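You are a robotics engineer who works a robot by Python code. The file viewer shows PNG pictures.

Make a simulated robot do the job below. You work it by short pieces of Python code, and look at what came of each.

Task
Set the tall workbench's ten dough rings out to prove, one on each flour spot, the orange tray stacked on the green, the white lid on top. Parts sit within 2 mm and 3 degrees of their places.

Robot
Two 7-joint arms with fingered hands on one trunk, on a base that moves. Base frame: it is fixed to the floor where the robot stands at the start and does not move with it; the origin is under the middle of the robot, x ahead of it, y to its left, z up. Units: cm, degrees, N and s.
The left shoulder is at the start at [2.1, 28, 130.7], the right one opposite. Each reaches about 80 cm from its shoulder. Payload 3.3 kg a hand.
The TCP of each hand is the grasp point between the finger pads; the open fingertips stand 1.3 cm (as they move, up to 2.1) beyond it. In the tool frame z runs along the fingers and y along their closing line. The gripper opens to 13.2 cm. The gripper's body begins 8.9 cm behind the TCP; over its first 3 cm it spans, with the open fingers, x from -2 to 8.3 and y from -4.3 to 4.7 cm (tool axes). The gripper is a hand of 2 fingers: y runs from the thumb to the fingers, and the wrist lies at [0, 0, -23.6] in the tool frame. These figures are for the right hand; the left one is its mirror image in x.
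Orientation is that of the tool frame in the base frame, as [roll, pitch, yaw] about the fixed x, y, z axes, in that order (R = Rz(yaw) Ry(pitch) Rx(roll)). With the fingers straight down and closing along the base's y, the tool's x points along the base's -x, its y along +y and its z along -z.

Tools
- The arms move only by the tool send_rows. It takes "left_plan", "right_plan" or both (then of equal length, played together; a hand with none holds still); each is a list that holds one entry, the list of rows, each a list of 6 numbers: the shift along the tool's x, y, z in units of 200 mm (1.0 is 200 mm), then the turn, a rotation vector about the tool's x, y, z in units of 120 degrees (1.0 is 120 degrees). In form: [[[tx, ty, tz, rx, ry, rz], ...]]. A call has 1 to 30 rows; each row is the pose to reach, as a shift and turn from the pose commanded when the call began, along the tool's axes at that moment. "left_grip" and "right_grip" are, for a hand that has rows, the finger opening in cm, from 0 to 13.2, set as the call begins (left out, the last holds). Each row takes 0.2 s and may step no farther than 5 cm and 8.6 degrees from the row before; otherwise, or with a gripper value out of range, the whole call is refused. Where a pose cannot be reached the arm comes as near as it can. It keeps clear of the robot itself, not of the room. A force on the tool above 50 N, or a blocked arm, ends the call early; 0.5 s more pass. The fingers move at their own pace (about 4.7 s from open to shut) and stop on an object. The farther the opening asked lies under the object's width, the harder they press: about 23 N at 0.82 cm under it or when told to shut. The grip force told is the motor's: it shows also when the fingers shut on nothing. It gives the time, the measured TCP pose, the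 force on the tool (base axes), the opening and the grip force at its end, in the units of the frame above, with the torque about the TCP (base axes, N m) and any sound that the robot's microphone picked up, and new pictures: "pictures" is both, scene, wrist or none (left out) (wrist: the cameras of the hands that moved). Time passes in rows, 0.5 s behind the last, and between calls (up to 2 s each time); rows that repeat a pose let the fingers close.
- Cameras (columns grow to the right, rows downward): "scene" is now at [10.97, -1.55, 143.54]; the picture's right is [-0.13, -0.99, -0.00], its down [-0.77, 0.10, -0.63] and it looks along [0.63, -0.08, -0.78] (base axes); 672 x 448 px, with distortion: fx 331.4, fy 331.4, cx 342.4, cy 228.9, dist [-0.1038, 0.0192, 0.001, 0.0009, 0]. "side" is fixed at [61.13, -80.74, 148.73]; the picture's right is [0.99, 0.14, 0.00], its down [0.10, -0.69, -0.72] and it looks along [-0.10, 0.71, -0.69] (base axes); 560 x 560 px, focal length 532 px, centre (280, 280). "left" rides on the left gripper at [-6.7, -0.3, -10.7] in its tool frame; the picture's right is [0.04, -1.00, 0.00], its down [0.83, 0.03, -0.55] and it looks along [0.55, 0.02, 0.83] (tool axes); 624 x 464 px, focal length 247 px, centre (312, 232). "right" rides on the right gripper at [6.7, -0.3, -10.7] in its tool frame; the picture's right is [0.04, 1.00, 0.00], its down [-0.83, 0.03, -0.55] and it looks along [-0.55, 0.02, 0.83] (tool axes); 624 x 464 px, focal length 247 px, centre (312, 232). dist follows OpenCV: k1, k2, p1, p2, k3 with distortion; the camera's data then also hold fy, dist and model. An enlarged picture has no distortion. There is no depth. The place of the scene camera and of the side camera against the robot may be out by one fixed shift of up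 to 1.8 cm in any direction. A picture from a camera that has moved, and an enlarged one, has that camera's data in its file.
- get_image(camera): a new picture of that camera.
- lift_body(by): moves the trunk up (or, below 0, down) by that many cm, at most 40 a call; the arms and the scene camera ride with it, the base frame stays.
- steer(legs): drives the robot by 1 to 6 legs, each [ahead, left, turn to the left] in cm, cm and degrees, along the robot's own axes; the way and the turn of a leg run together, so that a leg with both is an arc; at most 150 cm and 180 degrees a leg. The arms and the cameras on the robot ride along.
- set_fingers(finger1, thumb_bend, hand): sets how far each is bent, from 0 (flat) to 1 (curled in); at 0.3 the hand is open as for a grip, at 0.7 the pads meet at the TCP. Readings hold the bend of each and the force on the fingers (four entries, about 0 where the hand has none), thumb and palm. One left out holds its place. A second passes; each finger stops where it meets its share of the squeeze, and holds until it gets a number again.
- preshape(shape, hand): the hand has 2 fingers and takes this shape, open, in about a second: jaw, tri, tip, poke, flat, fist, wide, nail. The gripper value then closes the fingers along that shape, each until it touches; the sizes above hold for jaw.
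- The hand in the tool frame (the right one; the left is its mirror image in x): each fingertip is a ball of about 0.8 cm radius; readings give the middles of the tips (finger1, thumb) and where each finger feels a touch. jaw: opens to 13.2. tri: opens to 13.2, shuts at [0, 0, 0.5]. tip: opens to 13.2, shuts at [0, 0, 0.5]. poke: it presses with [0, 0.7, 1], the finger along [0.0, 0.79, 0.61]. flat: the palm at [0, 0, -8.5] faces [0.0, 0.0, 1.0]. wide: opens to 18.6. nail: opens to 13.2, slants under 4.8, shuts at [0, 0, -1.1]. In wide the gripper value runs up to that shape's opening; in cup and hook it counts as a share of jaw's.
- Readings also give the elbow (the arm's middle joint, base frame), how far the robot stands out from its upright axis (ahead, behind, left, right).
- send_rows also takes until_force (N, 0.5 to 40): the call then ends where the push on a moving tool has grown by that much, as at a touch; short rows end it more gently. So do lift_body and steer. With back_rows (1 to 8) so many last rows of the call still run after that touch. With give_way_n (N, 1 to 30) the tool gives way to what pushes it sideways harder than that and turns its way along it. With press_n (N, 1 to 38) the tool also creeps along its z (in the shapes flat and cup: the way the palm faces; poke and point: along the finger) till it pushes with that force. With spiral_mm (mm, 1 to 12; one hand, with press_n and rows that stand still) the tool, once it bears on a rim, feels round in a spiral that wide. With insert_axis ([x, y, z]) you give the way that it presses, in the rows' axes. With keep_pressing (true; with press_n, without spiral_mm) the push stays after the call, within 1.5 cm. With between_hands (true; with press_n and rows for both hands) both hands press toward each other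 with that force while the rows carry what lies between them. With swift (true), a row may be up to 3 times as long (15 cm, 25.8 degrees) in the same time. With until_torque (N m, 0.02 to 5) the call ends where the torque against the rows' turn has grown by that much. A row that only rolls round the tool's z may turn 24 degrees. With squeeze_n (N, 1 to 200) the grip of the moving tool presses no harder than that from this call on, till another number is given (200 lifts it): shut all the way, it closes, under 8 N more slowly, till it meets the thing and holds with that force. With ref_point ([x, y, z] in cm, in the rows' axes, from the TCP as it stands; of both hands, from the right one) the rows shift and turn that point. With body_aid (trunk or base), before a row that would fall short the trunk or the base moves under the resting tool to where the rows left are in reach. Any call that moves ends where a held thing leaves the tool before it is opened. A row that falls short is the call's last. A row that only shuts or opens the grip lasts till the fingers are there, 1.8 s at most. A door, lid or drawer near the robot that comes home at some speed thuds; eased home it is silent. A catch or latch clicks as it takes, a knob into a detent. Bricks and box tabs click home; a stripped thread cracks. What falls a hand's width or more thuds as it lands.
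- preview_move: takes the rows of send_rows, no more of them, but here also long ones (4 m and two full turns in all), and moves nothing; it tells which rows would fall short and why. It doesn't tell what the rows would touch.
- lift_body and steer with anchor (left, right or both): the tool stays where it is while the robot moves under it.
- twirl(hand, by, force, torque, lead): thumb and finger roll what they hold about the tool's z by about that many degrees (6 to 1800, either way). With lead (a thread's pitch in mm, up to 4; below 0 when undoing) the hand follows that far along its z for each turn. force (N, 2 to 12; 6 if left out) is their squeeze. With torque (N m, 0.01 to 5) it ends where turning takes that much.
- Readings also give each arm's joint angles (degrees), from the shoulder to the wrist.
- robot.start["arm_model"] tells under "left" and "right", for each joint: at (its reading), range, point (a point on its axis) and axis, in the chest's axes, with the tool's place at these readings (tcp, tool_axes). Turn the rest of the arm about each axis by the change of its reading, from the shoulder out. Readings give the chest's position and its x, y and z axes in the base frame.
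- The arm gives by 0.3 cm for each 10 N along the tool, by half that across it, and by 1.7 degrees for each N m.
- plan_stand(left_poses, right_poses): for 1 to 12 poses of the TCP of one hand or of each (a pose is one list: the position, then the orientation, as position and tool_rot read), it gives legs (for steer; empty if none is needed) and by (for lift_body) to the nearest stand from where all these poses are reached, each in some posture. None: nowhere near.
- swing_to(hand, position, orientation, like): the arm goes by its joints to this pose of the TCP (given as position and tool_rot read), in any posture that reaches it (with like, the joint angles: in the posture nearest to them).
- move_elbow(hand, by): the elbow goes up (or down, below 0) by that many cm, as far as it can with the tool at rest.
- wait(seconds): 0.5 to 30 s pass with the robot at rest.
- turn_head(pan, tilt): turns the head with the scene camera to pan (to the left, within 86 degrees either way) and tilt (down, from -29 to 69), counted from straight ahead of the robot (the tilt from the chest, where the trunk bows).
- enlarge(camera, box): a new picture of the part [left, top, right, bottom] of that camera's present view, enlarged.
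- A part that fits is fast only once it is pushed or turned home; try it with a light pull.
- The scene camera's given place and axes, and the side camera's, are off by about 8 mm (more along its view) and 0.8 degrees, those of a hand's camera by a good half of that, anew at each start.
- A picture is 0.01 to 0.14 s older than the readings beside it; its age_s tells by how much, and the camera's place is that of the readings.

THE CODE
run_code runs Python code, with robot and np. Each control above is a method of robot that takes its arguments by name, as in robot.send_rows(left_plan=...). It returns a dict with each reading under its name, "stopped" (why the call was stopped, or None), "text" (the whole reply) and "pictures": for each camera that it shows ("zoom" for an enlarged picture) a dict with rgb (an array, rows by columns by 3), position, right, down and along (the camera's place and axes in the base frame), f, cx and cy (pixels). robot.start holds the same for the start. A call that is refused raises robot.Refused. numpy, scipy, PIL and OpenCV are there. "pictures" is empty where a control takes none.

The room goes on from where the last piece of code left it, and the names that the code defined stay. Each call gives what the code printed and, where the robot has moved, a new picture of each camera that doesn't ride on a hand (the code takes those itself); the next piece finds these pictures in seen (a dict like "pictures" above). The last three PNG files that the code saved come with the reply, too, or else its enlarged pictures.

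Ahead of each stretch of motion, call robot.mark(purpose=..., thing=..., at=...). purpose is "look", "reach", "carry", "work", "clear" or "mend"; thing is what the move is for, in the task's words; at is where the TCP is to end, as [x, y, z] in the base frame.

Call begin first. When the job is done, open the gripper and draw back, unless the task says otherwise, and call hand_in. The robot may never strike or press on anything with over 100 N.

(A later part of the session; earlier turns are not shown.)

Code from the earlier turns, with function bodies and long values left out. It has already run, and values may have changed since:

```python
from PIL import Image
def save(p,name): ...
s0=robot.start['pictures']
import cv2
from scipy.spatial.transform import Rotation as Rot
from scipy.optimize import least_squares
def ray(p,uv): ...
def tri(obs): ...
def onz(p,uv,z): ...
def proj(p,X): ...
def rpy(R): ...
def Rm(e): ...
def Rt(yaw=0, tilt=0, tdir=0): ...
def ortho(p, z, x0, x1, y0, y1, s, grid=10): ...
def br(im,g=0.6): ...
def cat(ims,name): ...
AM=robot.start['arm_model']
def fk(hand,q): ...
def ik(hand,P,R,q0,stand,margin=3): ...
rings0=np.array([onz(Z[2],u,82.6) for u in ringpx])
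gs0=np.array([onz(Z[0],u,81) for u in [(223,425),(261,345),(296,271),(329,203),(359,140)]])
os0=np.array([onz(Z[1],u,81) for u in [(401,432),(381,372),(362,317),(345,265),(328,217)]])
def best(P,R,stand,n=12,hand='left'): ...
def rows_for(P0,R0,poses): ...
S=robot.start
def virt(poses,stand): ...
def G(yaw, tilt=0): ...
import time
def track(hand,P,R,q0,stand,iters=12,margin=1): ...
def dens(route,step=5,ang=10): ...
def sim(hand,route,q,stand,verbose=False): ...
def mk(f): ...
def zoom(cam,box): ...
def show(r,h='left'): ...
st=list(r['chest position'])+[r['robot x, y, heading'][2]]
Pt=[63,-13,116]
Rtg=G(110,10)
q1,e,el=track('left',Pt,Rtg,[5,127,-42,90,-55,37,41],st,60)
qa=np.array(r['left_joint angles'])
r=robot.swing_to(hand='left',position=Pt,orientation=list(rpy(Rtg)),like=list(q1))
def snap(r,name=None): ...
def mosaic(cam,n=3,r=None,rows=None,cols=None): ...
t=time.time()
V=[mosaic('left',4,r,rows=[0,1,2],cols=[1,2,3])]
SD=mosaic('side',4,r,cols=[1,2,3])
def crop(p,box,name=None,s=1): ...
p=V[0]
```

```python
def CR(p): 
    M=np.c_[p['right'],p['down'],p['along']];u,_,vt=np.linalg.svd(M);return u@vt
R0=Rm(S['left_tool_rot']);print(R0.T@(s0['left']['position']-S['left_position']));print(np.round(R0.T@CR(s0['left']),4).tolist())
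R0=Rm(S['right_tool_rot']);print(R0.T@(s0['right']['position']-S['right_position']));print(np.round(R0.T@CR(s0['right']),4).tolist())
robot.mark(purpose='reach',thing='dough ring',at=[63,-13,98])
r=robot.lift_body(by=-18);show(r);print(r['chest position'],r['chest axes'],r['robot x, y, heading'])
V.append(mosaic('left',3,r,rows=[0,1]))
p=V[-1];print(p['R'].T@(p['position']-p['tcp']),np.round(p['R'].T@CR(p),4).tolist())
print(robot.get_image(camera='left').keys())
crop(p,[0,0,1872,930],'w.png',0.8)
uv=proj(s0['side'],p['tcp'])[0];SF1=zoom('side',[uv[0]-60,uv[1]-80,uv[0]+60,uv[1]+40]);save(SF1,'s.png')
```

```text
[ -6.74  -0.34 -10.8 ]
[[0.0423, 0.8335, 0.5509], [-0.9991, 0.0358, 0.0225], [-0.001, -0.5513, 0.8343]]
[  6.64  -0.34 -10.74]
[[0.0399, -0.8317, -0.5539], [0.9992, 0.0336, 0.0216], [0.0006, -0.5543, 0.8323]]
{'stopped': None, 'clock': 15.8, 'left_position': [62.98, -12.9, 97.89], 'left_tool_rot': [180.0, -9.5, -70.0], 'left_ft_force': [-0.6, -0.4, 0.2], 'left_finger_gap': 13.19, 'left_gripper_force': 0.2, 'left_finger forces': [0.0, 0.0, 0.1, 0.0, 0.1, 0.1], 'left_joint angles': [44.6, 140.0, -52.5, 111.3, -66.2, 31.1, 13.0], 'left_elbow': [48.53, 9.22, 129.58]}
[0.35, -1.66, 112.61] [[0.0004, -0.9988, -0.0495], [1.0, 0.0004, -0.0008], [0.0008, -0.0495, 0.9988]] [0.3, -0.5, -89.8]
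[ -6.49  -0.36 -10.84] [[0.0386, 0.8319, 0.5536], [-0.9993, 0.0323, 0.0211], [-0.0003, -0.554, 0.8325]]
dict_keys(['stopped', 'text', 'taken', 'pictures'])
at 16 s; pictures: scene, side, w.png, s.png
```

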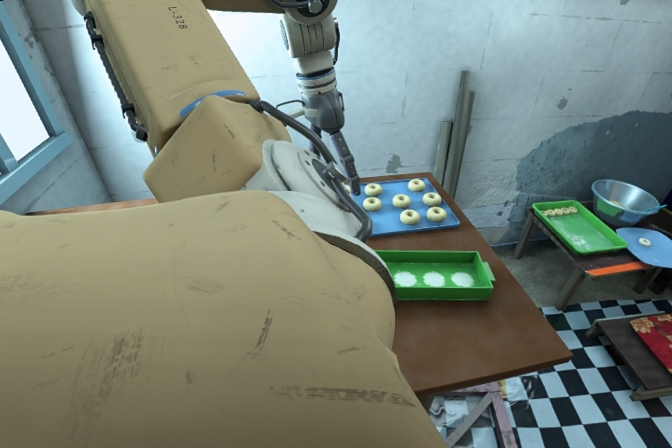

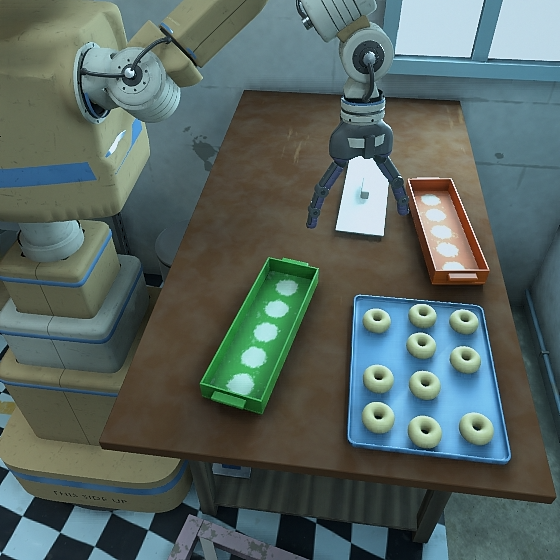

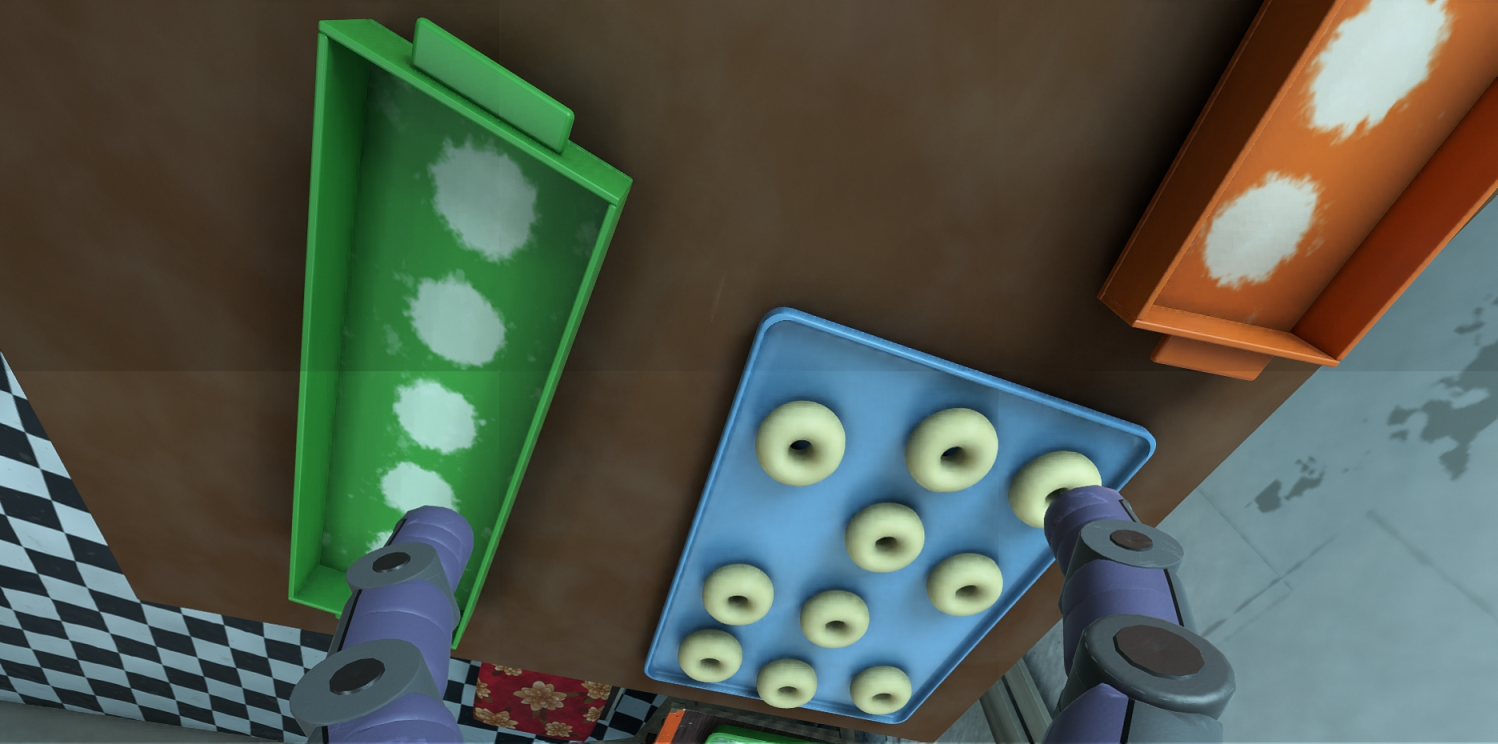

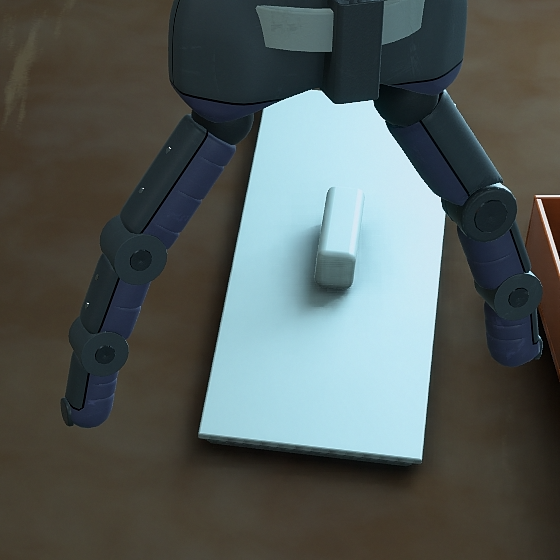

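```python
from scipy import ndimage as ndi
def rv(w): return cv2.Rodrigues(np.radians(np.asarray(w,float)))[0]
CAL={'left':np.zeros(6),'side':np.zeros(6)}
def cor(p,d=None,extra=None):
    if d is None: d=CAL[p['cam']]+(p.get('dv',0) if extra is None else extra)
    C0=p['_C'] if '_C' in p else p.setdefault('_C',CR(p))
    C=C0@rv(d[3:]);q=dict(p);q.pop('_C');q.update(position=np.array(p['position'])+C0@d[:3],right=C[:,0],down=C[:,1],along=C[:,2]);return q
def rays(q,uv):
    uv=np.atleast_2d(uv);d=q['along']+np.outer((uv[:,0]-q['cx'])/q['f'],q['right'])+np.outer((uv[:,1]-q['cy'])/q['f'],q['down'])
    return d/np.linalg.norm(d,axis=1)[:,None]
RS=np.array([1.35,0.95,1.0]) # major, horizontal and vertical minor radius
def ring_sil(q,c,rs=None,n=48,Rr=np.eye(3)):
    # silhouette of the convex hull: support points and normals
    Rj,a,b=RS if rs is None else rs
    o=q['position'];d=c-o;D=np.linalg.norm(d);d=d/D
    e1=np.cross(d,q['down']);e1/=np.linalg.norm(e1);e2=np.cross(d,e1)
    th=np.linspace(0,2*np.pi,n,endpoint=False);u=np.outer(np.cos(th),e1)+np.outer(np.sin(th),e2)
    s=np.full(n,2/D)
    for _ in range(5):
        N=u*np.sqrt(1-s*s)[:,None]-np.outer(s,d);Nl=N@Rr;nh=np.hypot(Nl[:,0],Nl[:,1]);m=np.hypot(a*nh,b*Nl[:,2]);s=(Rj*nh+m)/D
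    X=c+np.c_[Nl[:,:2]*(Rj/nh+a*a/m)[:,None],b*b*Nl[:,2]/m]@Rr.T
    return X,N
def edge_search(q,uv,nrm,w,feat=None,sign=0):
    img=q['rgb'];ts=np.arange(-w,w+.01,0.5);tan=np.c_[-nrm[:,1],nrm[:,0]];acc=0
    for k in (-2,-1,0,1,2):
        pts=(uv[:,None,:]+ts[None,:,None]*nrm[:,None,:]+k*tan[:,None,:]).astype(np.float32)
        acc=acc+cv2.remap(img,pts[...,0],pts[...,1],cv2.INTER_LINEAR).astype(float)/5
    F=acc if feat is None else feat(acc)[...,None]
    g=ndi.gaussian_filter1d(F,2,axis=1,order=1,mode='nearest')
    g=np.linalg.norm(g,axis=2) if sign==0 else sign*g[...,0]
    i=np.clip(g.argmax(1),1,len(ts)-2);k=np.arange(len(uv))
    a,b,c=g[k,i-1],g[k,i],g[k,i+1];off=np.clip(0.5*(a-c)/(a-2*b+c-1e-9),-1,1)
    t=ts[i]+0.5*off;H,W=img.shape[:2]
    ok=(uv[:,0]>w+2)&(uv[:,0]<W-w-3)&(uv[:,1]>w+2)&(uv[:,1]<H-w-3)&(np.abs(t)<w-1)
    return uv+t[:,None]*nrm,b*ok,acc[k,np.clip(i-8,0,None)],acc[k,np.clip(i+8,None,len(ts)-1)]
def isring(c): return (c[...,1]>c[...,2]*1.06)&(c[...,1]>c[...,0]*0.9)&(c[...,1]<c[...,0]*1.35)&(c[...,1]>75)
def ring_edges(q,c,wcm=0.4,n=48,Rr=np.eye(3)):
    X,N=ring_sil(q,c,n=n,Rr=Rr);uv=proj(q,X);nr=np.c_[N@q['right'],N@q['down']];nr/=np.linalg.norm(nr,axis=1)[:,None]
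    dep=(c-q['position'])@q['along']
    if dep<3: return np.zeros((0,2)),np.zeros((0,2))
    w=max(5,wcm*q['f']/dep)
    e,s,ci,co=edge_search(q,uv,nr,w)
    ok=(s>3)&isring(ci)
    return e[ok],nr[ok]
def ring_res(q,c,e,nr,rs=None,Rr=np.eye(3)):
    Rj,a,b=RS if rs is None else rs
    d=rays(q,e);t=np.outer(-nr[:,1],q['right'])+np.outer(nr[:,0],q['down']);N=np.cross(t,d);N/=np.linalg.norm(N,axis=1)[:,None]
    Nl=N@Rr;nh=np.hypot(Nl[:,0],Nl[:,1])
    return N@(q['position']-c)-(Rj*nh+np.hypot(a*nh,b*Nl[:,2]))
def fit_ring(q,c,ws=(0.7,0.4,0.2)):
    c=np.array(c,float)
    for w in ws:
        e,nr=ring_edges(q,c,w)
        if len(e)<12: return None
        s=least_squares(lambda x:ring_res(q,np.r_[x,c[2]],e,nr),c[:2],loss='cauchy',f_scale=w/5);c[:2]=s.x
    return c,e,nr,s.fun
ringobs=[]
for p in V+[SD]:
    q=cor(p);m=ndi.binary_fill_holes(ndi.binary_opening(isring(q['rgb'].astype(float))&(q['rgb'][...,1]>110),iterations=3));lab,n=ndi.label(m)
    ar=ndi.sum(m,lab,range(1,n+1));cs=np.array([onz(q,c[::-1],81.7) for c,a in zip(ndi.center_of_mass(m,lab,range(1,n+1)),ar) if a>1500])
    for i,c0 in enumerate(rings0):
        c=cs[np.linalg.norm(cs[:,:2]-c0[:2],axis=1).argmin()];f=fit_ring(q,c)
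        print(p['cam'],i,f[0],len(f[1]),round(np.median(f[3]),3),round(np.std(f[3]),3));ringobs.append((p,i,f[1],f[2]))
```

```text
left 0 [ 68.38 -19.94  81.7 ] 48 0.004 0.028
left 1 [ 75.95 -17.96  81.7 ] 48 0.016 0.013
left 2 [ 82.66 -18.47  81.7 ] 48 0.032 0.038
left 3 [ 75.37 -24.4   81.7 ] 48 0.025 0.035
left 4 [ 81.94 -26.42  81.7 ] 48 0.032 0.028
left 5 [ 68.61 -31.61  81.7 ] 48 0.015 0.04
left 6 [ 75.44 -31.93  81.7 ] 48 0.03 0.018
left 7 [ 68.56 -38.23  81.7 ] 48 0.026 0.041
left 8 [ 74.95 -39.81  81.7 ] 48 0.023 0.075
left 9 [ 82.04 -38.39  81.7 ] 48 0.026 0.033
left 0 [ 68.2  -19.87  81.7 ] 48 -0.003 0.019
left 1 [ 75.71 -17.91  81.7 ] 48 0.011 0.034
left 2 [ 82.34 -18.41  81.7 ] 32 -0.001 0.021
left 3 [ 75.14 -24.29  81.7 ] 48 0.023 0.041
left 4 [ 81.69 -26.31  81.7 ] 46 0.023 0.036
left 5 [ 68.46 -31.44  81.7 ] 48 0.008 0.048
left 6 [ 75.24 -31.78  81.7 ] 48 0.018 0.057
left 7 [ 68.43 -38.01  81.7 ] 48 0.008 0.062
left 8 [ 74.76 -39.57  81.7 ] 48 0.023 0.072
left 9 [ 81.87 -38.27  81.7 ] 48 0.021 0.065
side 0 [ 68.71 -19.41  81.7 ] 48 0.027 0.057
side 1 [ 76.4  -17.17  81.7 ] 40 0.02 0.056
side 2 [ 83.24 -17.53  81.7 ] 42 0.021 0.055
side 3 [ 75.89 -23.75  81.7 ] 48 0.03 0.063
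side 4 [ 82.62 -25.65  81.7 ] 45 0.028 0.053
side 5 [ 69.11 -31.25  81.7 ] 46 0.024 0.052
side 6 [ 76.07 -31.41  81.7 ] 48 0.031 0.057
side 7 [ 69.17 -37.99  81.7 ] 48 0.022 0.056
side 8 [ 75.66 -39.36  81.7 ] 46 0.029 0.047
side 9 [ 82.88 -37.79  81.7 ] 44 0.019 0.058
at 16 s; pictures: none, as the robot has not moved
```

```python
M=dict(g=np.array([50.3,-24.3,-11.]),o=np.array([81.0,6.3,8.]),dim=np.array([4.8,14.6,84.6,81.0]),zf=np.array([81.1]),zr=np.array([81.7]),
 rings=np.array([fit_ring(cor(V[0]),np.r_[c[:2]+[-.4,-.6],81.7])[0][:2] for c in rings0]),RS=RS.copy())
def box_edges(dim):
    b,a,zt,zb=dim;E=[]
    for sz,z in ((1,zt),(-1,zb)):
        for s in (1,-1):
            E.append(([s*b,-a,z],[s*b,a,z],[s,0,0],[0,0,sz]));E.append(([-b,s*a,z],[b,s*a,z],[0,s,0],[0,0,sz]))
    for s in (1,-1):
        for t in (1,-1): E.append(([s*b,t*a,zb],[s*b,t*a,zt],[s,0,0],[0,t,0]))
    return np.array(E,float)
def wedges(pose,dim):
    E=box_edges(dim)
    if len(pose)==3: E=E@rv([0,0,pose[2]]).T;E[:,:2,:2]+=pose[:2]
    else: # x,y,yaw,dz,rx,ry (about the bottom centre)
        E[:,:2,2]-=dim[3];E=E@(rv([0,0,pose[2]])@rv([pose[4],pose[5],0])).T;E[:,:2]+=[pose[0],pose[1],dim[3]+pose[3]]
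    return E
isg=lambda c:(c[...,1]>1.35*c[...,0])&(c[...,1]>1.25*c[...,2])
iso=lambda c:(c[...,0]>1.5*c[...,1])&(c[...,0]>2*c[...,2])
def box_obs(q,pose,dim,test,wcm=0.4):
    out=[]
    for k,(A,B,n1,n2) in enumerate(wedges(pose,dim)):
        v=q['position']-(A+B)/2
        if (v@n1>0)==(v@n2>0):continue
        Ln=np.linalg.norm(B-A)
        if Ln<1.5: continue
        ts=np.linspace(.03,.97,24) if Ln>20 else (np.r_[np.linspace(.04,.17,5),np.linspace(.83,.96,5)] if Ln>6 else np.linspace(.2,.8,4))
        X=A+np.outer(ts,B-A);dep=(X-q['position'])@q['along'];X=X[dep>4]
        if len(X)==0:continue
        N=np.cross(B-A,v);N*=np.sign(N@(n1+n2));nr=np.array([N@q['right'],N@q['down']]);nr/=np.linalg.norm(nr)
        e,s,ci,co=edge_search(q,proj(q,X),np.tile(nr,(len(X),1)),max(5,wcm*q['f']/dep[dep>4].mean()),feat=lambda c:ndi.uniform_filter1d(test(c)*100.,3,axis=1),sign=-1)
        ok=(s>8)
        if ok.sum()<2: continue
        e,s,ci,co=edge_search(q,e[ok],np.tile(nr,(ok.sum(),1)),3.5);ok=s>0.8
        if ok.sum()>=2: out.append((k,e[ok]))
    return out
def box_res(q,pose,dim,obs,rad=0.06):
    E=wedges(pose,dim);res=[np.zeros(0)]
    for k,e in obs:
        A,B,n1,n2=E[k];N=np.cross(rays(q,e),B-A);N/=np.linalg.norm(N,axis=1)[:,None];N*=np.sign(N@(n1+n2))[:,None]
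        res.append(N@(q['position']-A+rad*(n1+n2))-rad)
    return np.concatenate(res)
def fit_box(q,pose,dim,test,ws=(1.0,0.5,0.3)):
    pose=np.array(pose,float);p0=pose.copy()
    for w in ws:
        ob=box_obs(q,pose,dim,test,w)
        s=least_squares(lambda x:np.r_[box_res(q,x,dim,ob),0.02*(x-p0)],pose,loss='cauchy',f_scale=w/5);pose=s.x
    return pose,ob,s.fun[:-len(pose)]
boxobs=[]
for p in V+[SD]:
    for k,tst in (('g',isg),('o',iso)):
        f=fit_box(cor(p),M[k],M['dim'],tst);print(p['cam'],k,f[0],[(a,len(b)) for a,b in f[1]],np.std(f[2]));boxobs.append((p,k,f[1]))
def T2W(pose,xy,z): 
    xy=np.atleast_2d(xy);return np.c_[xy,np.full(len(xy),z)]@rv([0,0,pose[2]]).T+[pose[0],pose[1],0]
def tray_ortho(q,pose,z,s=25,hx=6,hy=17):
    X,Y=np.meshgrid(np.arange(-hx*s,hx*s+1)/s,np.arange(hy*s,-hy*s-1,-1)/s)
    W=T2W(pose,np.c_[X.ravel(),Y.ravel()],z);uv=proj(q,W);uv[(W-q['position'])@q['along']<1]=-99;uv=uv.reshape(*X.shape,2).astype(np.float32)
    return cv2.remap(q['rgb'],uv[...,0],uv[...,1],cv2.INTER_LINEAR)
cat([tray_ortho(cor(p),M[k],81.1) for k in 'go' for p in V+[SD]],'w.png')
```

```text
left g [ 50.6  -23.68 -11.8 ] [(2, 23), (3, 10), (4, 24), (9, 4)] 0.09998861529861557
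left o [80.92  5.78  7.14] [(0, 9), (3, 8), (6, 7), (11, 4)] 0.10484527645812836
left g [ 50.38 -24.45 -11.68] [(4, 24), (5, 9), (9, 3), (10, 3)] 0.04109206955752822
left o [80.41  5.79  6.86] [(0, 5), (3, 6), (6, 5), (11, 2)] 0.09371888161978534
side g [ 50.64 -24.45 -10.76] [(1, 10), (2, 24), (4, 24), (7, 10), (8, 2), (11, 4)] 0.022275279539096044
side o [81.29  6.52  8.11] [(1, 7), (6, 24), (7, 9), (9, 4), (10, 2)] 0.06942458605704517
at 16 s; pictures: w.png
```

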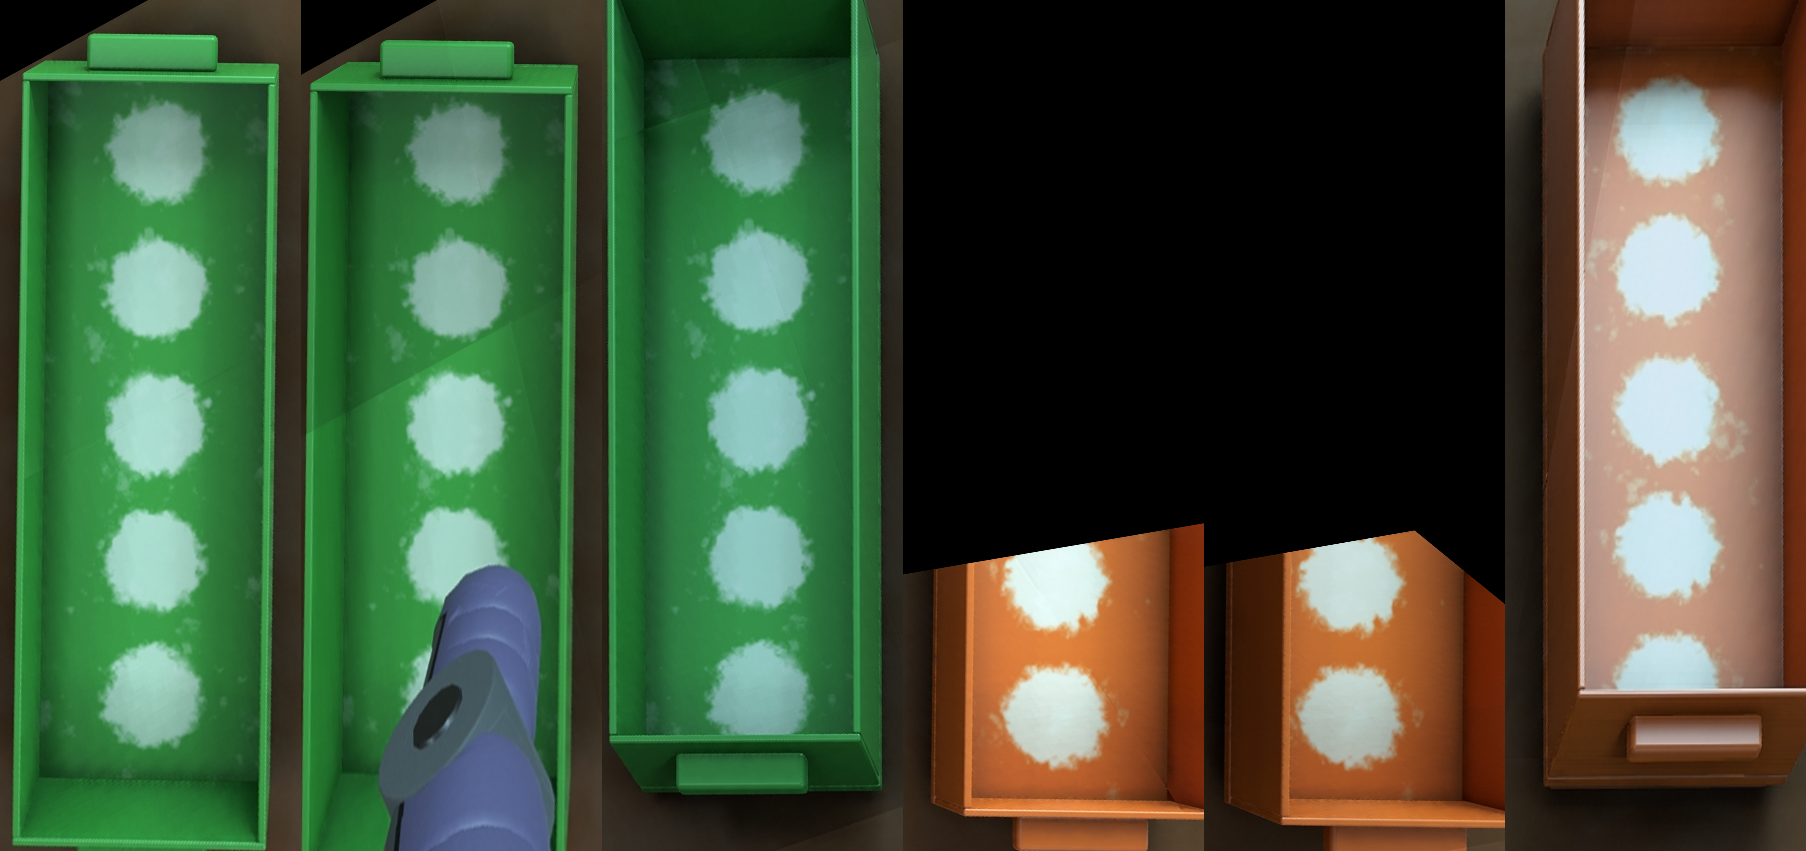

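```python
def spot_obs(q,c,ch):
    c=np.array(c,float);s=25
    for it in range(3):
        im=tray_ortho(q,[c[0],c[1],0],c[2],s,3,3).astype(float)
        F=cv2.GaussianBlur(im[...,ch]/(im.max(2)+1),(0,0),1.2)
        Y,X=np.mgrid[3*s:-3*s-1:-1,-3*s:3*s+1]/s;rr=np.hypot(X,Y)
        hi=np.median(F[rr<1.2]);lo=np.median(F[(rr>2.4)&(rr<2.9)])
        if hi-lo<0.12: return None
        m=ndi.binary_opening((F>lo+0.6*(hi-lo))&(rr<2.7),iterations=3);lab,n=ndi.label(m)
        if lab[3*s,3*s]==0:return None
        m=lab==lab[3*s,3*s];c[:2]+=[X[m].mean(),Y[m].mean()]
    if m[rr<1.65].mean()<0.995 or rr[m].max()>2.5 or (im.max(2)[rr<2.3]<30).any(): return None
    return proj(q,c)[0],c,m.sum()/s/s
M['spots']=np.r_[gs0[:,:2],os0[:,:2]]+[-.2,-.3]
M['left']=np.zeros(6);M['side']=np.zeros(6)
spotobs=[]
for p in V+[SD]:
    for i in range(10):
        o=spot_obs(cor(p),np.r_[M['spots'][i],81.1],0 if i<5 else 2)
        if o: print(p['cam'],i,o[1],round(o[2],2));spotobs.append((p,i,o[0]))
ptobs=[] # (view, known world point, uv, sigma)
def BA(usebox=True,verbose=True):
    for p in V: p.setdefault('dv',np.zeros(6))
    M['dv']=np.array([p['dv'] for p in V]);keys=list(M);sh=[M[k].shape for k in keys];x0=np.concatenate([M[k].ravel() for k in keys])
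    def un(x):
        o={};i=0
        for k,s in zip(keys,sh): n=int(np.prod(s));o[k]=x[i:i+n].reshape(s);i+=n
        return o
    def rob(r): return np.sign(r)*np.sqrt(np.log1p((r/2)**2))*2
    def f(x,parts=False):
        m=un(x);Q={id(p):cor(p,m['left']+m['dv'][i]) for i,p in enumerate(V)}
        def gq(p):
            if id(p) not in Q: Q[id(p)]=cor(p,m[p['cam']])
            return Q[id(p)]
        a=np.concatenate([ring_res(gq(p),np.r_[m['rings'][i],m['zr']],e,nr,m['RS']) for p,i,e,nr in ringobs])
        def pr(p,X,uv): q=gq(p);return (proj(q,X)[0]-uv)/q['f']*((X-q['position'])@q['along'])
        b=np.concatenate([pr(p,np.r_[m['spots'][i],m['zf']],uv) for p,i,uv in spotobs])
        c=np.concatenate([box_res(gq(p),m[k],m['dim'],ob) for p,k,ob in boxobs]) if usebox else np.zeros(1)
        d=np.concatenate([pr(p,X,uv)/sg for p,X,uv,sg in ptobs]+[np.zeros(1)])
        if parts: return a,b,c,d
        return np.r_[rob(a/.02)*.4,rob(b/.02),rob(c/.02)*.4,d,m['left']/[.3,.3,.3,.4,.4,.4],m['side']/[1,1,1,.7,.7,.7],(m['dv']/DVS).ravel(),(x-x0)*0.02]
    s=least_squares(f,x0,max_nfev=25);M.update(un(s.x));CAL['left']=M['left'];CAL['side']=M['side']
    for i,p in enumerate(V):p['dv']=M['dv'][i]
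    sd=un(np.sqrt(np.diag(np.linalg.inv(s.jac.T@s.jac))))
    print('rms',[round(float(1.48*np.median(np.abs(a))),3) for a in f(s.x,True)])
    if verbose:
        for k in keys: print(k,M[k].T if k in('rings','spots') else M[k],'+-',sd[k] if sd[k].ndim==1 else sd[k].mean(0))
DVS=np.array([.02,.02,.02,.04,.04,.04])
BA(False)
```

```text
left 0 [ 48.32 -34.93  81.1 ] 12.0
left 1 [ 49.4  -29.64  81.1 ] 11.96
left 2 [ 50.52 -24.31  81.1 ] 12.14
left 3 [ 51.6  -18.98  81.1 ] 11.93
left 4 [ 52.71 -13.61  81.1 ] 11.5
left 5 [82.7  -5.18 81.1 ] 12.08
left 2 [ 50.53 -24.26  81.1 ] 11.92
left 3 [ 51.58 -18.98  81.1 ] 11.69
left 4 [ 52.68 -13.65  81.1 ] 11.35
left 5 [82.47 -5.24 81.1 ] 11.98
side 0 [ 48.57 -34.82  81.1 ] 11.55
side 1 [ 49.55 -29.53  81.1 ] 12.28
side 2 [ 50.6 -24.1  81.1] 12.49
side 3 [ 51.61 -18.67  81.1 ] 12.29
side 4 [ 52.65 -13.2   81.1 ] 12.06
side 6 [82.14  1.61 81.1 ] 12.95
side 7 [81.42  7.04 81.1 ] 13.19
side 8 [80.57 12.57 81.1 ] 13.2
side 9 [79.86 17.96 81.1 ] 12.58
rms [0.017, 0.007, 0.0, 0.0]
g [ 50.3 -24.3 -11. ] +- [50. 50. 50.]
o [81.   6.3  8. ] +- [50. 50. 50.]
dim [ 4.8 14.6 84.6 81. ] +- [50. 50. 50. 50.]
zf [80.52] +- [0.3]
zr [80.86] +- [0.3]
rings [[ 68.29  75.97  82.76  75.41  82.08  68.58  75.51  68.58  75.03  82.23]
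 [-20.05 -17.98 -18.45 -24.52 -26.53 -31.89 -32.16 -38.63 -40.1  -38.66]] +- [0.31 0.31]
RS [1.7  0.64 0.97] +- [0.09 0.09 0.05]
spots [[ 48.03  49.08  50.18  51.25  52.35  82.62  81.83  81.16  80.38  79.72]
 [-35.25 -29.94 -24.53 -19.13 -13.68  -4.96   0.5    5.93  11.45  16.84]] +- [0.31 0.31]
left [ 0.07 -0.03 -0.03  0.29 -0.12 -0.45] +- [0.29 0.29 0.29 0.06 0.22 0.24]
side [-0.42  0.93  0.25  0.14  0.03  0.76] +- [0.49 0.31 0.34 0.07 0.23 0.23]
dv [[-0.    0.02  0.03 -0.06  0.02 -0.03]
 [ 0.   -0.02 -0.03  0.06 -0.02  0.02]] +- [0.02 0.02 0.02 0.03 0.03 0.03]
at 16 s; pictures: none, as the robot has not moved
```

```python
RS=M['RS']
M['g']=np.r_[M['spots'][:5].mean(0),-11.3];M['o']=np.r_[M['spots'][5:].mean(0),7.6];M['dim']=np.array([4.8,14.6,84.0,80.3])
boxobs=[]
for p in V+[SD]:
    for k,tst in (('g',isg),('o',iso)):
        ob=box_obs(cor(p),M[k],M['dim'],tst,0.5);print(p['cam'],k,[(a,len(b)) for a,b in ob]);boxobs.append((p,k,ob))
BA()
print(r['left_fingertips'])
MOUNT_T=np.array([-6.7,-0.3,-10.7]);MOUNT_R=CR(dict(right=[0.0405,-0.9992,-0.0005],down=[0.8324,0.034,-0.5532],along=[0.5528,0.0218,0.833]))
def tool_from_cam(p):
    R=CR(p)@MOUNT_R.T;return np.array(p['position'])-R@MOUNT_T,R
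def circ(q,c,rad,im,col=(255,0,0)):
    X,N=ring_sil(q,c,rs=(0,rad,rad),n=60)
    for u in proj(q,X): cv2.circle(im,tuple(int(round(a)) for a in u),1,col,-1)
def zoomat(cam,X,half,r=None,base=None):
    base=base or robot.get_image(camera=cam)['pictures'][cam];base['cam']=cam
    H,W=base['rgb'].shape[:2];u,v=proj(cor(base),X)[0];hv=half*H/W
    u=np.clip(u,half,W-half);v=np.clip(v,hv,H-hv)
    z=zoom(cam,[u-half,v-hv,u+half,v+hv]);z['cam']=cam;z['cx']-=.5;z['cy']-=.5;z['rgb']=np.ascontiguousarray(z['rgb']);return z
Pn,Rn=tool_from_cam(V[1]);print(Pn,rpy(Rn),tool_from_cam(V[0])[0])
ims=[];tipz=[]
for cam,h in (('left',52),('side',47)):
  for tp in r['left_fingertips']:
    X=Pn+Rn@tp;z=zoomat(cam,X,h);q=cor(z);im=z['rgb'].copy();circ(q,X,0.8,im);tipz.append((z,X))
    u=proj(q,X)[0].astype(int);w=150 if cam=='left' else 60
    ims.append(cv2.resize(br(im[u[1]-w:u[1]+w,u[0]-w:u[0]+w]),(450,450),interpolation=cv2.INTER_CUBIC))
cat(ims,'w.png')
```

```text
left g [(2, 24), (3, 10), (4, 24), (5, 9), (9, 4)]
left o [(0, 9), (3, 8), (6, 7), (11, 4)]
left g [(2, 24), (3, 5), (4, 24), (5, 9), (9, 4), (10, 4)]
left o [(0, 4), (3, 7), (6, 3), (11, 3)]
side g [(1, 10), (2, 24), (4, 24), (7, 10), (8, 3), (11, 4)]
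side o [(6, 22), (7, 9), (9, 4), (10, 2)]
rms [0.017, 0.007, 0.01, 0.0]
g [ 50.15 -24.54 -11.42] +- [0.3  0.3  0.32]
o [81.13  5.93  7.53] +- [0.31 0.31 0.32]
dim [ 4.81 14.65 83.46 80.04] +- [0.01 0.03 0.29 0.3 ]
zf [80.49] +- [0.3]
zr [80.83] +- [0.3]
rings [[ 68.28  75.96  82.75  75.39  82.07  68.57  75.5   68.57  75.02  82.22]
 [-20.05 -17.98 -18.46 -24.53 -26.53 -31.9  -32.17 -38.64 -40.11 -38.66]] +- [0.31 0.31]
RS [1.69 0.64 0.97] +- [0.09 0.09 0.05]
spots [[ 48.01  49.06  50.16  51.23  52.33  82.61  81.82  81.15  80.37  79.71]
 [-35.26 -29.96 -24.55 -19.14 -13.69  -4.96   0.51   5.94  11.46  16.85]] +- [0.31 0.31]
left [ 0.08 -0.03 -0.02  0.3  -0.14 -0.48] +- [0.29 0.29 0.29 0.05 0.22 0.23]
side [-0.48  0.95  0.27  0.12  0.06  0.72] +- [0.48 0.3  0.33 0.05 0.23 0.22]
dv [[-0.01  0.03  0.03 -0.06  0.03 -0.03]
 [ 0.01 -0.03 -0.03  0.06 -0.04  0.03]] +- [0.02 0.02 0.02 0.03 0.03 0.03]
[[0.0, 7.47, 0.53], [0.02, -7.49, 0.56]]
[ 63.11 -13.06  98.07] [179.96  -9.56 -69.89] [ 63.1  -13.   115.97]
at 16 s; pictures: w.png
```

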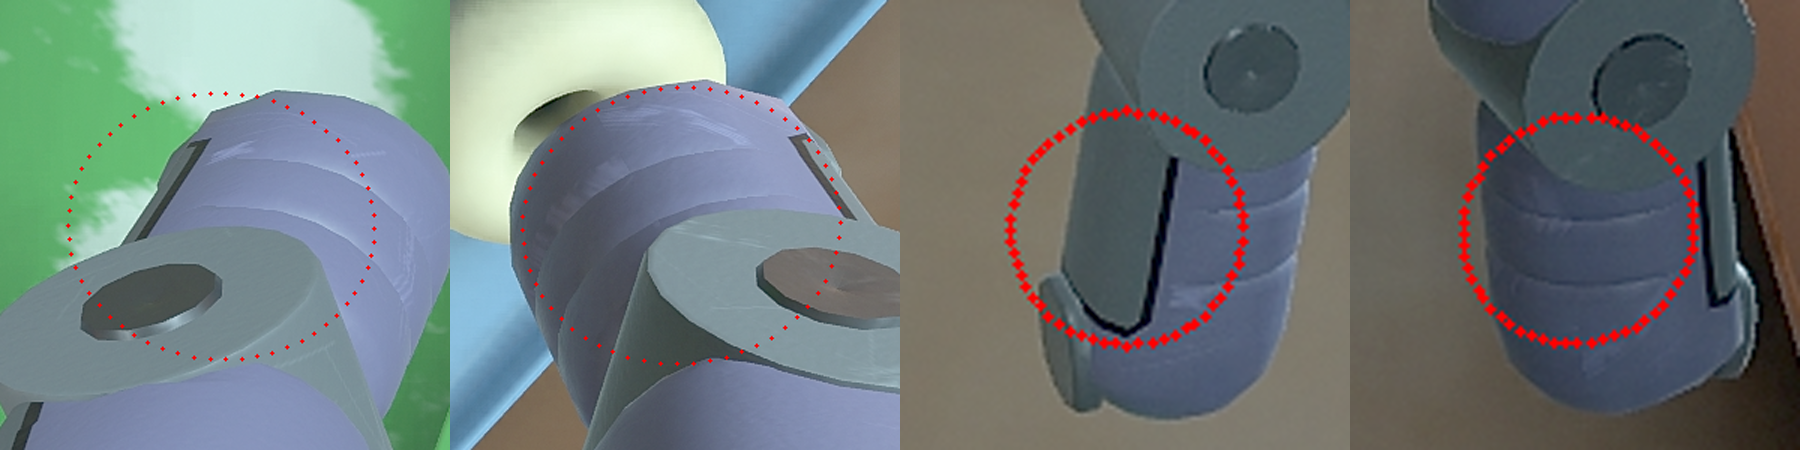

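```python
tp_pts=[[(278,90),(330,96),(385,120),(430,158),(215,110)],[(705,79),(650,83),(597,98),(560,122),(530,152),(511,205),(782,103)],[(1110,402),(1160,418),(1215,413),(1268,375),(1292,330)],[(1485,300),(1505,365),(1550,403),(1610,413),(1690,380)]]
sphobs=[]
for k,((z,X),pts) in enumerate(zip(tipz,tp_pts)):
    u=proj(cor(z),X)[0].astype(int);w=150 if k<2 else 60
    uv=(np.array(pts,float)-[450*k,0]+.5)*(2*w/450)-.5+u-w
    sphobs.append((z,X,uv,[0.83,0.93][k%2]))
EXTRA=[]
def ex_sph(m,gq): return np.concatenate([(np.linalg.norm(np.cross(rays(gq(z),uv),X-gq(z)['position']),axis=1)-rad)/0.12 for z,X,uv,rad in sphobs])
EXTRA.append(ex_sph)
def BA(verbose=True):
    for p in V: p.setdefault('dv',np.zeros(6))
    M['dv']=np.array([p['dv'] for p in V]);keys=list(M);sh=[M[k].shape for k in keys];x0=np.concatenate([M[k].ravel() for k in keys])
    def un(x):
        o={};i=0
        for k,s in zip(keys,sh): n=int(np.prod(s));o[k]=x[i:i+n].reshape(s);i+=n
        return o
    def rob(r): return np.sign(r)*np.sqrt(np.log1p((r/2)**2))*2
    def f(x,parts=False):
        m=un(x);Q={id(p):cor(p,m['left']+m['dv'][i]) for i,p in enumerate(V)}
        def gq(p):
            if id(p) not in Q: Q[id(p)]=cor(p,m[p['cam']])
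            return Q[id(p)]
        a=np.concatenate([ring_res(gq(p),np.r_[m['rings'][i],m['zr']],e,nr,m['RS']) for p,i,e,nr in ringobs])
        def pr(p,X,uv): q=gq(p);return (proj(q,X)[0]-uv)/q['f']*((X-q['position'])@q['along'])
        b=np.concatenate([pr(p,np.r_[m['spots'][i],m['zf']],uv) for p,i,uv in spotobs])
        c=np.concatenate([box_res(gq(p),m[k],m['dim'],ob) for p,k,ob in boxobs])
        d=np.concatenate([e(m,gq) for e in EXTRA])
        if parts: return a,b,c,d
        return np.r_[rob(a/.02)*.3,rob(b/.02),rob(c/.02)*.4,d,m['left']/[.3,.3,.3,.4,.4,.4],m['side']/[1,1,1,.7,.7,.7],(m['dv']/DVS).ravel(),(x-x0)*0.02]
    s=least_squares(f,x0,max_nfev=25);M.update(un(s.x));CAL['left']=M['left'];CAL['side']=M['side'];RS[:]=M['RS']
    for i,p in enumerate(V):p['dv']=M['dv'][i]
    sd=un(np.sqrt(np.diag(np.linalg.inv(s.jac.T@s.jac))))
    print('rms',[round(float(1.48*np.median(np.abs(a))),3) for a in f(s.x,True)])
    if verbose:
        for k in keys: print(k,M[k].T if k in('rings','spots') else M[k],'+-',sd[k] if sd[k].ndim==1 else sd[k].mean(0))
DVS=np.array([.04,.04,.04,.06,.06,.06])
BA()
ch=np.array(r['chest position']);CA=np.array(r['chest axes']).T;SH=ch+CA@np.array(AM['left']['point'][1]);print(SH)
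print(np.linalg.norm(M['rings']-SH[:2],axis=1),np.linalg.norm(M['spots']-SH[:2],axis=1))
```

```text
rms [0.017, 0.002, 0.009, 0.369]
g [ 49.83 -24.27 -11.5 ] +- [0.08 0.08 0.24]
o [80.81  6.1   7.45] +- [0.11 0.11 0.25]
dim [ 4.8  14.63 83.81 80.39] +- [0.01 0.04 0.08 0.09]
zf [80.84] +- [0.08]
zr [81.18] +- [0.08]
rings [[ 67.94  75.6   82.38  75.03  81.69  68.21  75.13  68.19  74.63  81.82]
 [-19.82 -17.76 -18.24 -24.29 -26.3  -31.65 -31.92 -38.37 -39.85 -38.41]] +- [0.09 0.09]
RS [1.69 0.64 0.97] +- [0.12 0.12 0.07]
spots [[ 47.68  48.73  49.84  50.91  52.01  82.26  81.48  80.82  80.05  79.4 ]
 [-34.97 -29.68 -24.28 -18.89 -13.45  -4.77   0.68   6.1   11.61  16.99]] +- [0.1 0.1]
left [-0.16 -0.03 -0.43  0.34 -0.19 -0.42] +- [0.07 0.05 0.07 0.07 0.17 0.17]
side [-0.85  0.48  0.4   0.11  0.12  0.78] +- [0.29 0.1  0.23 0.06 0.18 0.17]
dv [[-0.02  0.04  0.05 -0.04  0.05 -0.03]
 [ 0.02 -0.04 -0.05  0.04 -0.05  0.03]] +- [0.03 0.04 0.03 0.05 0.05 0.04]
[ 28.64  -3.26 112.55]
[42.64 49.15 55.79 50.94 57.84 48.7  54.61 52.89 58.77 63.75] [36.99 33.19 29.86 27.21 25.5  53.64 52.99 53.01 53.51 54.64]
at 16 s; pictures: none, as the robot has not moved
```

```python
from scipy.spatial.transform import Slerp
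CMD=[np.array([63.03,-13.0,98.0]),G(110.05,9.55)]
LOG=[]
def path(wps,v=3.5,w=7.0,blend=3.0,nmin=2):
    Ps=np.array([CMD[0]]+[np.array(p,float) for p,R in wps]);Rs=Rot.from_matrix([CMD[1]]+[R for p,R in wps])
    seg=np.maximum(np.maximum(np.linalg.norm(np.diff(Ps,axis=0),axis=1),np.degrees((Rs[:-1].inv()*Rs[1:]).magnitude())*v/w),1e-4)
    s=np.r_[0,np.cumsum(seg)];L=s[-1];sl=Slerp(s,Rs)
    n=nmin
    while True:
        sp=np.minimum(1,np.minimum(np.arange(n)+.6,n-np.arange(n)-.6)/2.5);sp=sp/sp.sum()*L
        if sp.max()<=v:break
        n+=1
    out=[]
    for t in np.cumsum(sp):
        t=min(t,L);b=min(blend,t,L-t);ts=np.clip(t+np.linspace(-b,b,9),0,L)
        out.append((np.array([np.interp(ts,s,Ps[:,k]).mean() for k in range(3)]),sl(ts).mean().as_matrix()))
    return out
def preview(wps):
    return robot.preview_move(left_plan=[rows_for(*CMD,wps)])['text'].split('\n')[0]
def go(wps,grip=None,v=3.5,w=7.0,blend=3.0,hold=0,nmin=2,quiet=False,**kw):
    global r
    ps=path(wps,v,w,blend,nmin);ps+=[ps[-1]]*hold
    assert len(ps)<=30,len(ps)
    if grip is not None: kw['left_grip']=grip
    r=robot.send_rows(left_plan=[[[float(a) for a in row] for row in rows_for(*CMD,ps)]],**kw)
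    CMD[0],CMD[1]=ps[-1]
    dP=np.array(r['left_position'])-CMD[0];dR=Rot.from_matrix(Rm(r['left_tool_rot'])@CMD[1].T).as_rotvec(degrees=True)
    LOG.append((CMD[0],CMD[1],r))
    if not quiet: print('t',r['clock'],'cmd',CMD[0],'err',dP,dR,'F',r['left_ft_force'],'gap',r['left_finger_gap'],'gf',r['left_gripper_force'],r['left_finger forces'],'q',np.round(r['left_joint angles']),'el z',r['left_elbow'][2],'chest',r['chest position'][2])
    ex=[l for l in r['text'].split('\n') if not l.startswith(('clock','left_','right_','trunk','robot x','stands','chest','head'))]
    if ex: print(ex)
    if r['stopped']:
        print('STOPPED',r['stopped']);CMD[0]=np.array(r['left_position'])
    return r
tg=np.r_[M['rings'][0],89]
print(preview([(tg,G(110,0))]))
robot.mark(purpose='reach',thing='dough ring',at=list(tg))
go([(tg,G(110,0))],grip=5.6,v=1.0,nmin=14)
print(r['left_fingertips'],r['left_bend'])
V.append(mosaic('left',3,r,rows=[0,1]));print(tool_from_cam(V[-1])[0])
save({'rgb':V[-1]['small']},'w.png')
zf_=zoomat('side',tg+[0,0,3],47);Image.fromarray(br(zf_['rgb'])).save('s.png')
```

```text
every row is in reach
t 19.0 cmd [ 67.94 -19.82  89.  ] err [-0.03  0.07  0.12] [-0.22  0.03 -0.1 ] F [-1.0, -0.1, -0.8] gap 5.51 gf 0.2 [0.1, 0.0, 0.1, 0.0, 0.0, 0.0] q [ 15. 117. -38.  85. -67.  28.   9.] el z 124.56 chest 112.78
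["left joints allow a turn about the tool's z of: [250.0, -170.0]"]
[[0.0, 3.62, 0.49], [-0.03, -3.55, 0.52]] [0.53, 0.53]
[ 68.02 -19.84  89.07]
at 19 s; pictures: scene, side, w.png, s.png
```

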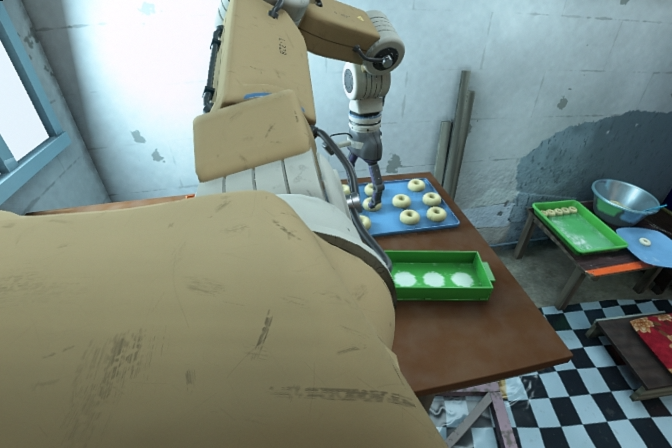

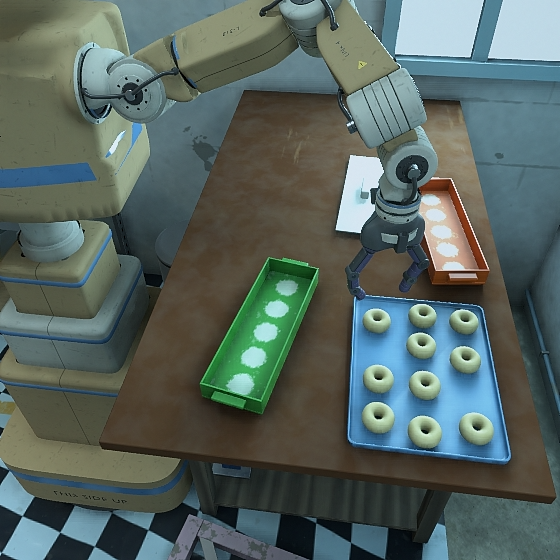

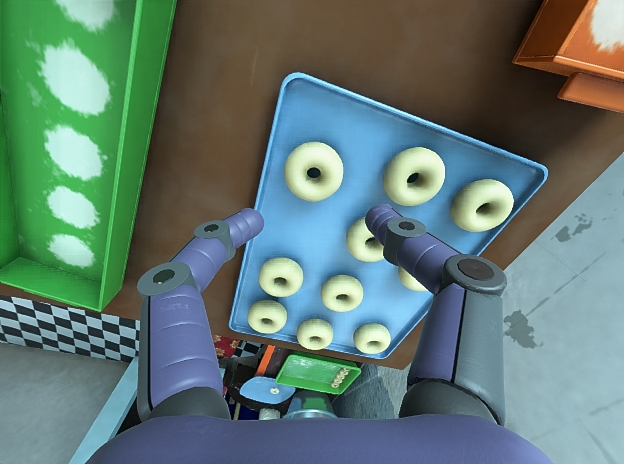

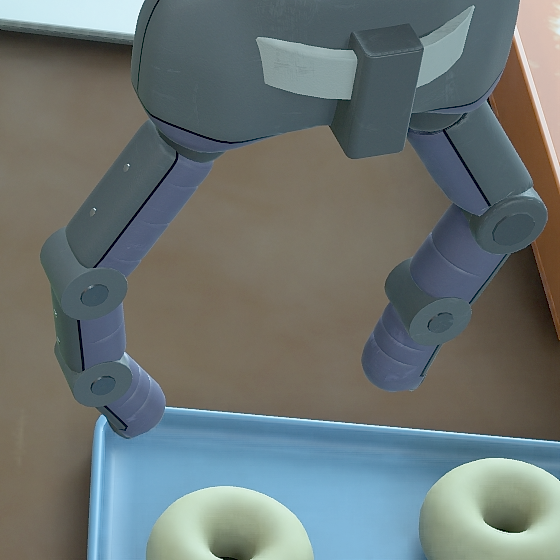

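```python
def addview(p,rings=range(10),spots=range(10),boxes='go'):
    p.setdefault('dv',np.zeros(6));q=cor(p);a=[];b=[];c=[]
    for i in rings:
        c0=np.r_[M['rings'][i],M['zr']];f=fit_ring(q,c0,(0.4,0.2))
        if f is not None and (np.abs(f[3])<0.05).sum()>=26 and np.linalg.norm(f[0]-c0)<0.8:
            ok=np.abs(f[3])<0.08;ringobs.append((p,i,f[1][ok],f[2][ok]));a.append((i,(f[0]-c0)[:2].round(2).tolist()))
    for i in spots:
        c0=np.r_[M['spots'][i],M['zf']];o=spot_obs(q,c0,0 if i<5 else 2)
        if o and 11.2<o[2]<13.5: spotobs.append((p,i,o[0]));b.append((i,(o[1]-c0)[:2].round(2).tolist()))
    for k in boxes:
        ob=box_obs(q,M[k],M['dim'],isg if k=='g' else iso,0.3)
        if ob: boxobs.append((p,k,ob));c.append((k,[(a_,len(b_)) for a_,b_ in ob]))
    print('rings',a,'\nspots',b,'\nbox',c)
addview(V[-1]);BA()
Pn,Rn=tool_from_cam(V[-1])
def ontool(q,uv,x):
    d=Rn.T@rays(q,uv)[0];o=Rn.T@(q['position']-Pn);return o+d*(x-o[0])/d[0]
for nm,a,b in (('f mid',(94,295),(163,277)),('f dist',(102,385),(211,228)),('t mid',(513,229),(476,271)),('t dist',(440,322),(406,226))):
    print(nm)
    for x in (0.9,1.05,1.2): print('  ',ontool(cor(zf_),a,x),ontool(cor(V[-1]),np.array(b)*3+1,-x))
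```

```text
rings [(0, [-0.03, 0.06]), (1, [-0.03, 0.05]), (2, [-0.01, 0.03]), (3, [-0.04, 0.05]), (5, [-0.05, 0.06]), (6, [-0.06, 0.06]), (7, [-0.07, 0.07]), (8, [-0.06, 0.03]), (9, [-0.05, 0.04])] 
spots [(0, [-0.07, 0.03]), (1, [-0.05, 0.09]), (2, [-0.05, 0.09]), (3, [-0.04, 0.08])] 
box [('g', [(3, 6), (4, 23), (9, 4)])]
rms [0.016, 0.003, 0.008, 0.318]
g [ 49.84 -24.25 -11.51] +- [0.06 0.08 0.19]
o [80.78  6.09  7.44] +- [0.09 0.09 0.2 ]
dim [ 4.79 14.61 83.83 80.43] +- [0.01 0.03 0.06 0.07]
zf [80.86] +- [0.06]
zr [81.2] +- [0.06]
rings [[ 67.93  75.58  82.36  75.01  81.66  68.2   75.1   68.17  74.61  81.79]
 [-19.8  -17.75 -18.23 -24.27 -26.27 -31.61 -31.88 -38.32 -39.8  -38.36]] +- [0.07 0.07]
RS [1.63 0.7  1.  ] +- [0.1  0.11 0.06]
spots [[ 47.69  48.75  49.85  50.92  52.03  82.23  81.46  80.8   80.03  79.38]
 [-34.97 -29.64 -24.25 -18.87 -13.43  -4.77   0.67   6.08  11.59  16.95]] +- [0.08 0.09]
left [-0.15 -0.02 -0.4   0.34 -0.19 -0.44] +- [0.05 0.04 0.06 0.05 0.13 0.15]
side [-0.86  0.45  0.52  0.11  0.14  0.79] +- [0.23 0.1  0.17 0.05 0.14 0.14]
dv [[-0.02  0.02  0.05 -0.01  0.03 -0.01]
 [ 0.01 -0.04 -0.07  0.05 -0.06  0.05]
 [ 0.    0.03  0.02 -0.03  0.02 -0.04]] +- [0.03 0.03 0.03 0.04 0.04 0.04]
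f mid
   [ 0.9   5.5  -4.36] [-0.9   5.4  -4.56]
   [ 1.05  5.56 -4.51] [-1.05  5.26 -4.72]
   [ 1.2   5.62 -4.66] [-1.2   5.12 -4.88]
f dist
   [ 0.9   4.98 -1.07] [-0.9   4.8  -1.33]
   [ 1.05  5.04 -1.23] [-1.05  4.67 -1.57]
   [ 1.2   5.11 -1.39] [-1.2   4.55 -1.81]
t mid
   [ 0.9  -5.68 -4.34] [-0.9  -5.59 -4.6 ]
   [ 1.05 -5.58 -4.49] [-1.05 -5.46 -4.76]
   [ 1.2  -5.49 -4.64] [-1.2  -5.32 -4.92]
t dist
   [ 0.9  -4.21 -1.37] [-0.9  -4.13 -1.59]
   [ 1.05 -4.12 -1.53] [-1.05 -4.03 -1.83]
   [ 1.2  -4.03 -1.69] [-1.2  -3.93 -2.06]
at 19 s; pictures: none, as the robot has not moved
```

```python
def finger_pts(gap):
    t=gap/2+0.83;out=[];disc=[]
    for s,dj,mj in ((1,(1.36,-1.07),5.5),(-1,(0.68,-1.37),5.7)):
        J=np.array([[0,s*t,0.5],[0,s*(t+dj[0]+(5.5-gap)*.08),dj[1]],[0,s*(mj-(5.5-gap)*.12),-4.4],[0,s*2.9,-9]])
        for a,b,r0,r1 in zip(J[:-1],J[1:],(.82,.85,.95),(.85,.95,1.)):
            for u in np.linspace(0,1,9): out.append(np.r_[a+(b-a)*u,r0+(r1-r0)*u])
        for j,rd in ((1,.8),(2,.95)):
            for x in (-1,1):
                for a in np.linspace(0,2*np.pi,16,endpoint=False): disc.append(np.r_[J[j]+[x*(rd+.03),rd*np.cos(a),rd*np.sin(a)],0])
    return np.array(out),np.array(disc)
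def clear_tray(v,yaw,tilt,gap=5.0,h=1.12):
    res=[]
    for F in finger_pts(gap):
        X=(F[:,:3]-[0,0,.5])@G(yaw,tilt).T+[0,v,h]
        d=np.minimum(4.5-np.abs(X[:,0]),14.32-np.abs(X[:,1]));dz=np.maximum(X[:,2]-2.98,0)
        w=np.where(dz>0,np.hypot(np.maximum(d,0),dz),d)-F[:,3];res.append(w.min())
        if len(res)==1:
            nb=min((np.hypot(np.hypot(X[:,0],X[:,1]-v-s)-1.4,X[:,2]-1)-.97-F[:,3]).min() for s in (-5.48,5.48) if abs(v+s)<12)
    return np.r_[res,nb]
for v in (0,10.96):
    for tilt in (-30,-25,-20,-15,-10,0,10,20,30):
        ys=np.arange(110,155);c=np.array([clear_tray(v,y,tilt) for y in ys]);i=(c+[0,.15,0]).min(1).argmax();print(v,tilt,ys[i],c[i])
```

```text
0 -30 142 [-0.04  0.13 -0.03]
0 -25 141 [0.11 0.19 0.11]
0 -20 140 [0.26 0.25 0.24]
0 -15 139 [0.39 0.33 0.37]
0 -10 138 [0.52 0.39 0.48]
0 0 140 [0.55 0.31 0.42]
0 10 141 [0.32 0.17 0.33]
0 20 143 [0.1  0.07 0.12]
0 30 145 [-0.14 -0.   -0.13]
10.96 -30 140 [-0.12 -0.27  0.09]
10.96 -25 137 [-0.04 -0.2   0.37]
10.96 -20 134 [ 0.04 -0.14  0.63]
10.96 -15 131 [ 0.1  -0.08  0.88]
10.96 -10 130 [ 0.13 -0.14  0.98]
10.96 0 129 [-0.1  -0.32  1.07]
10.96 10 128 [-0.36 -0.53  1.13]
10.96 20 127 [-0.62 -0.74  1.19]
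10.96 30 127 [-0.81 -0.97  1.19]
at 19 s; pictures: none, as the robot has not moved
```

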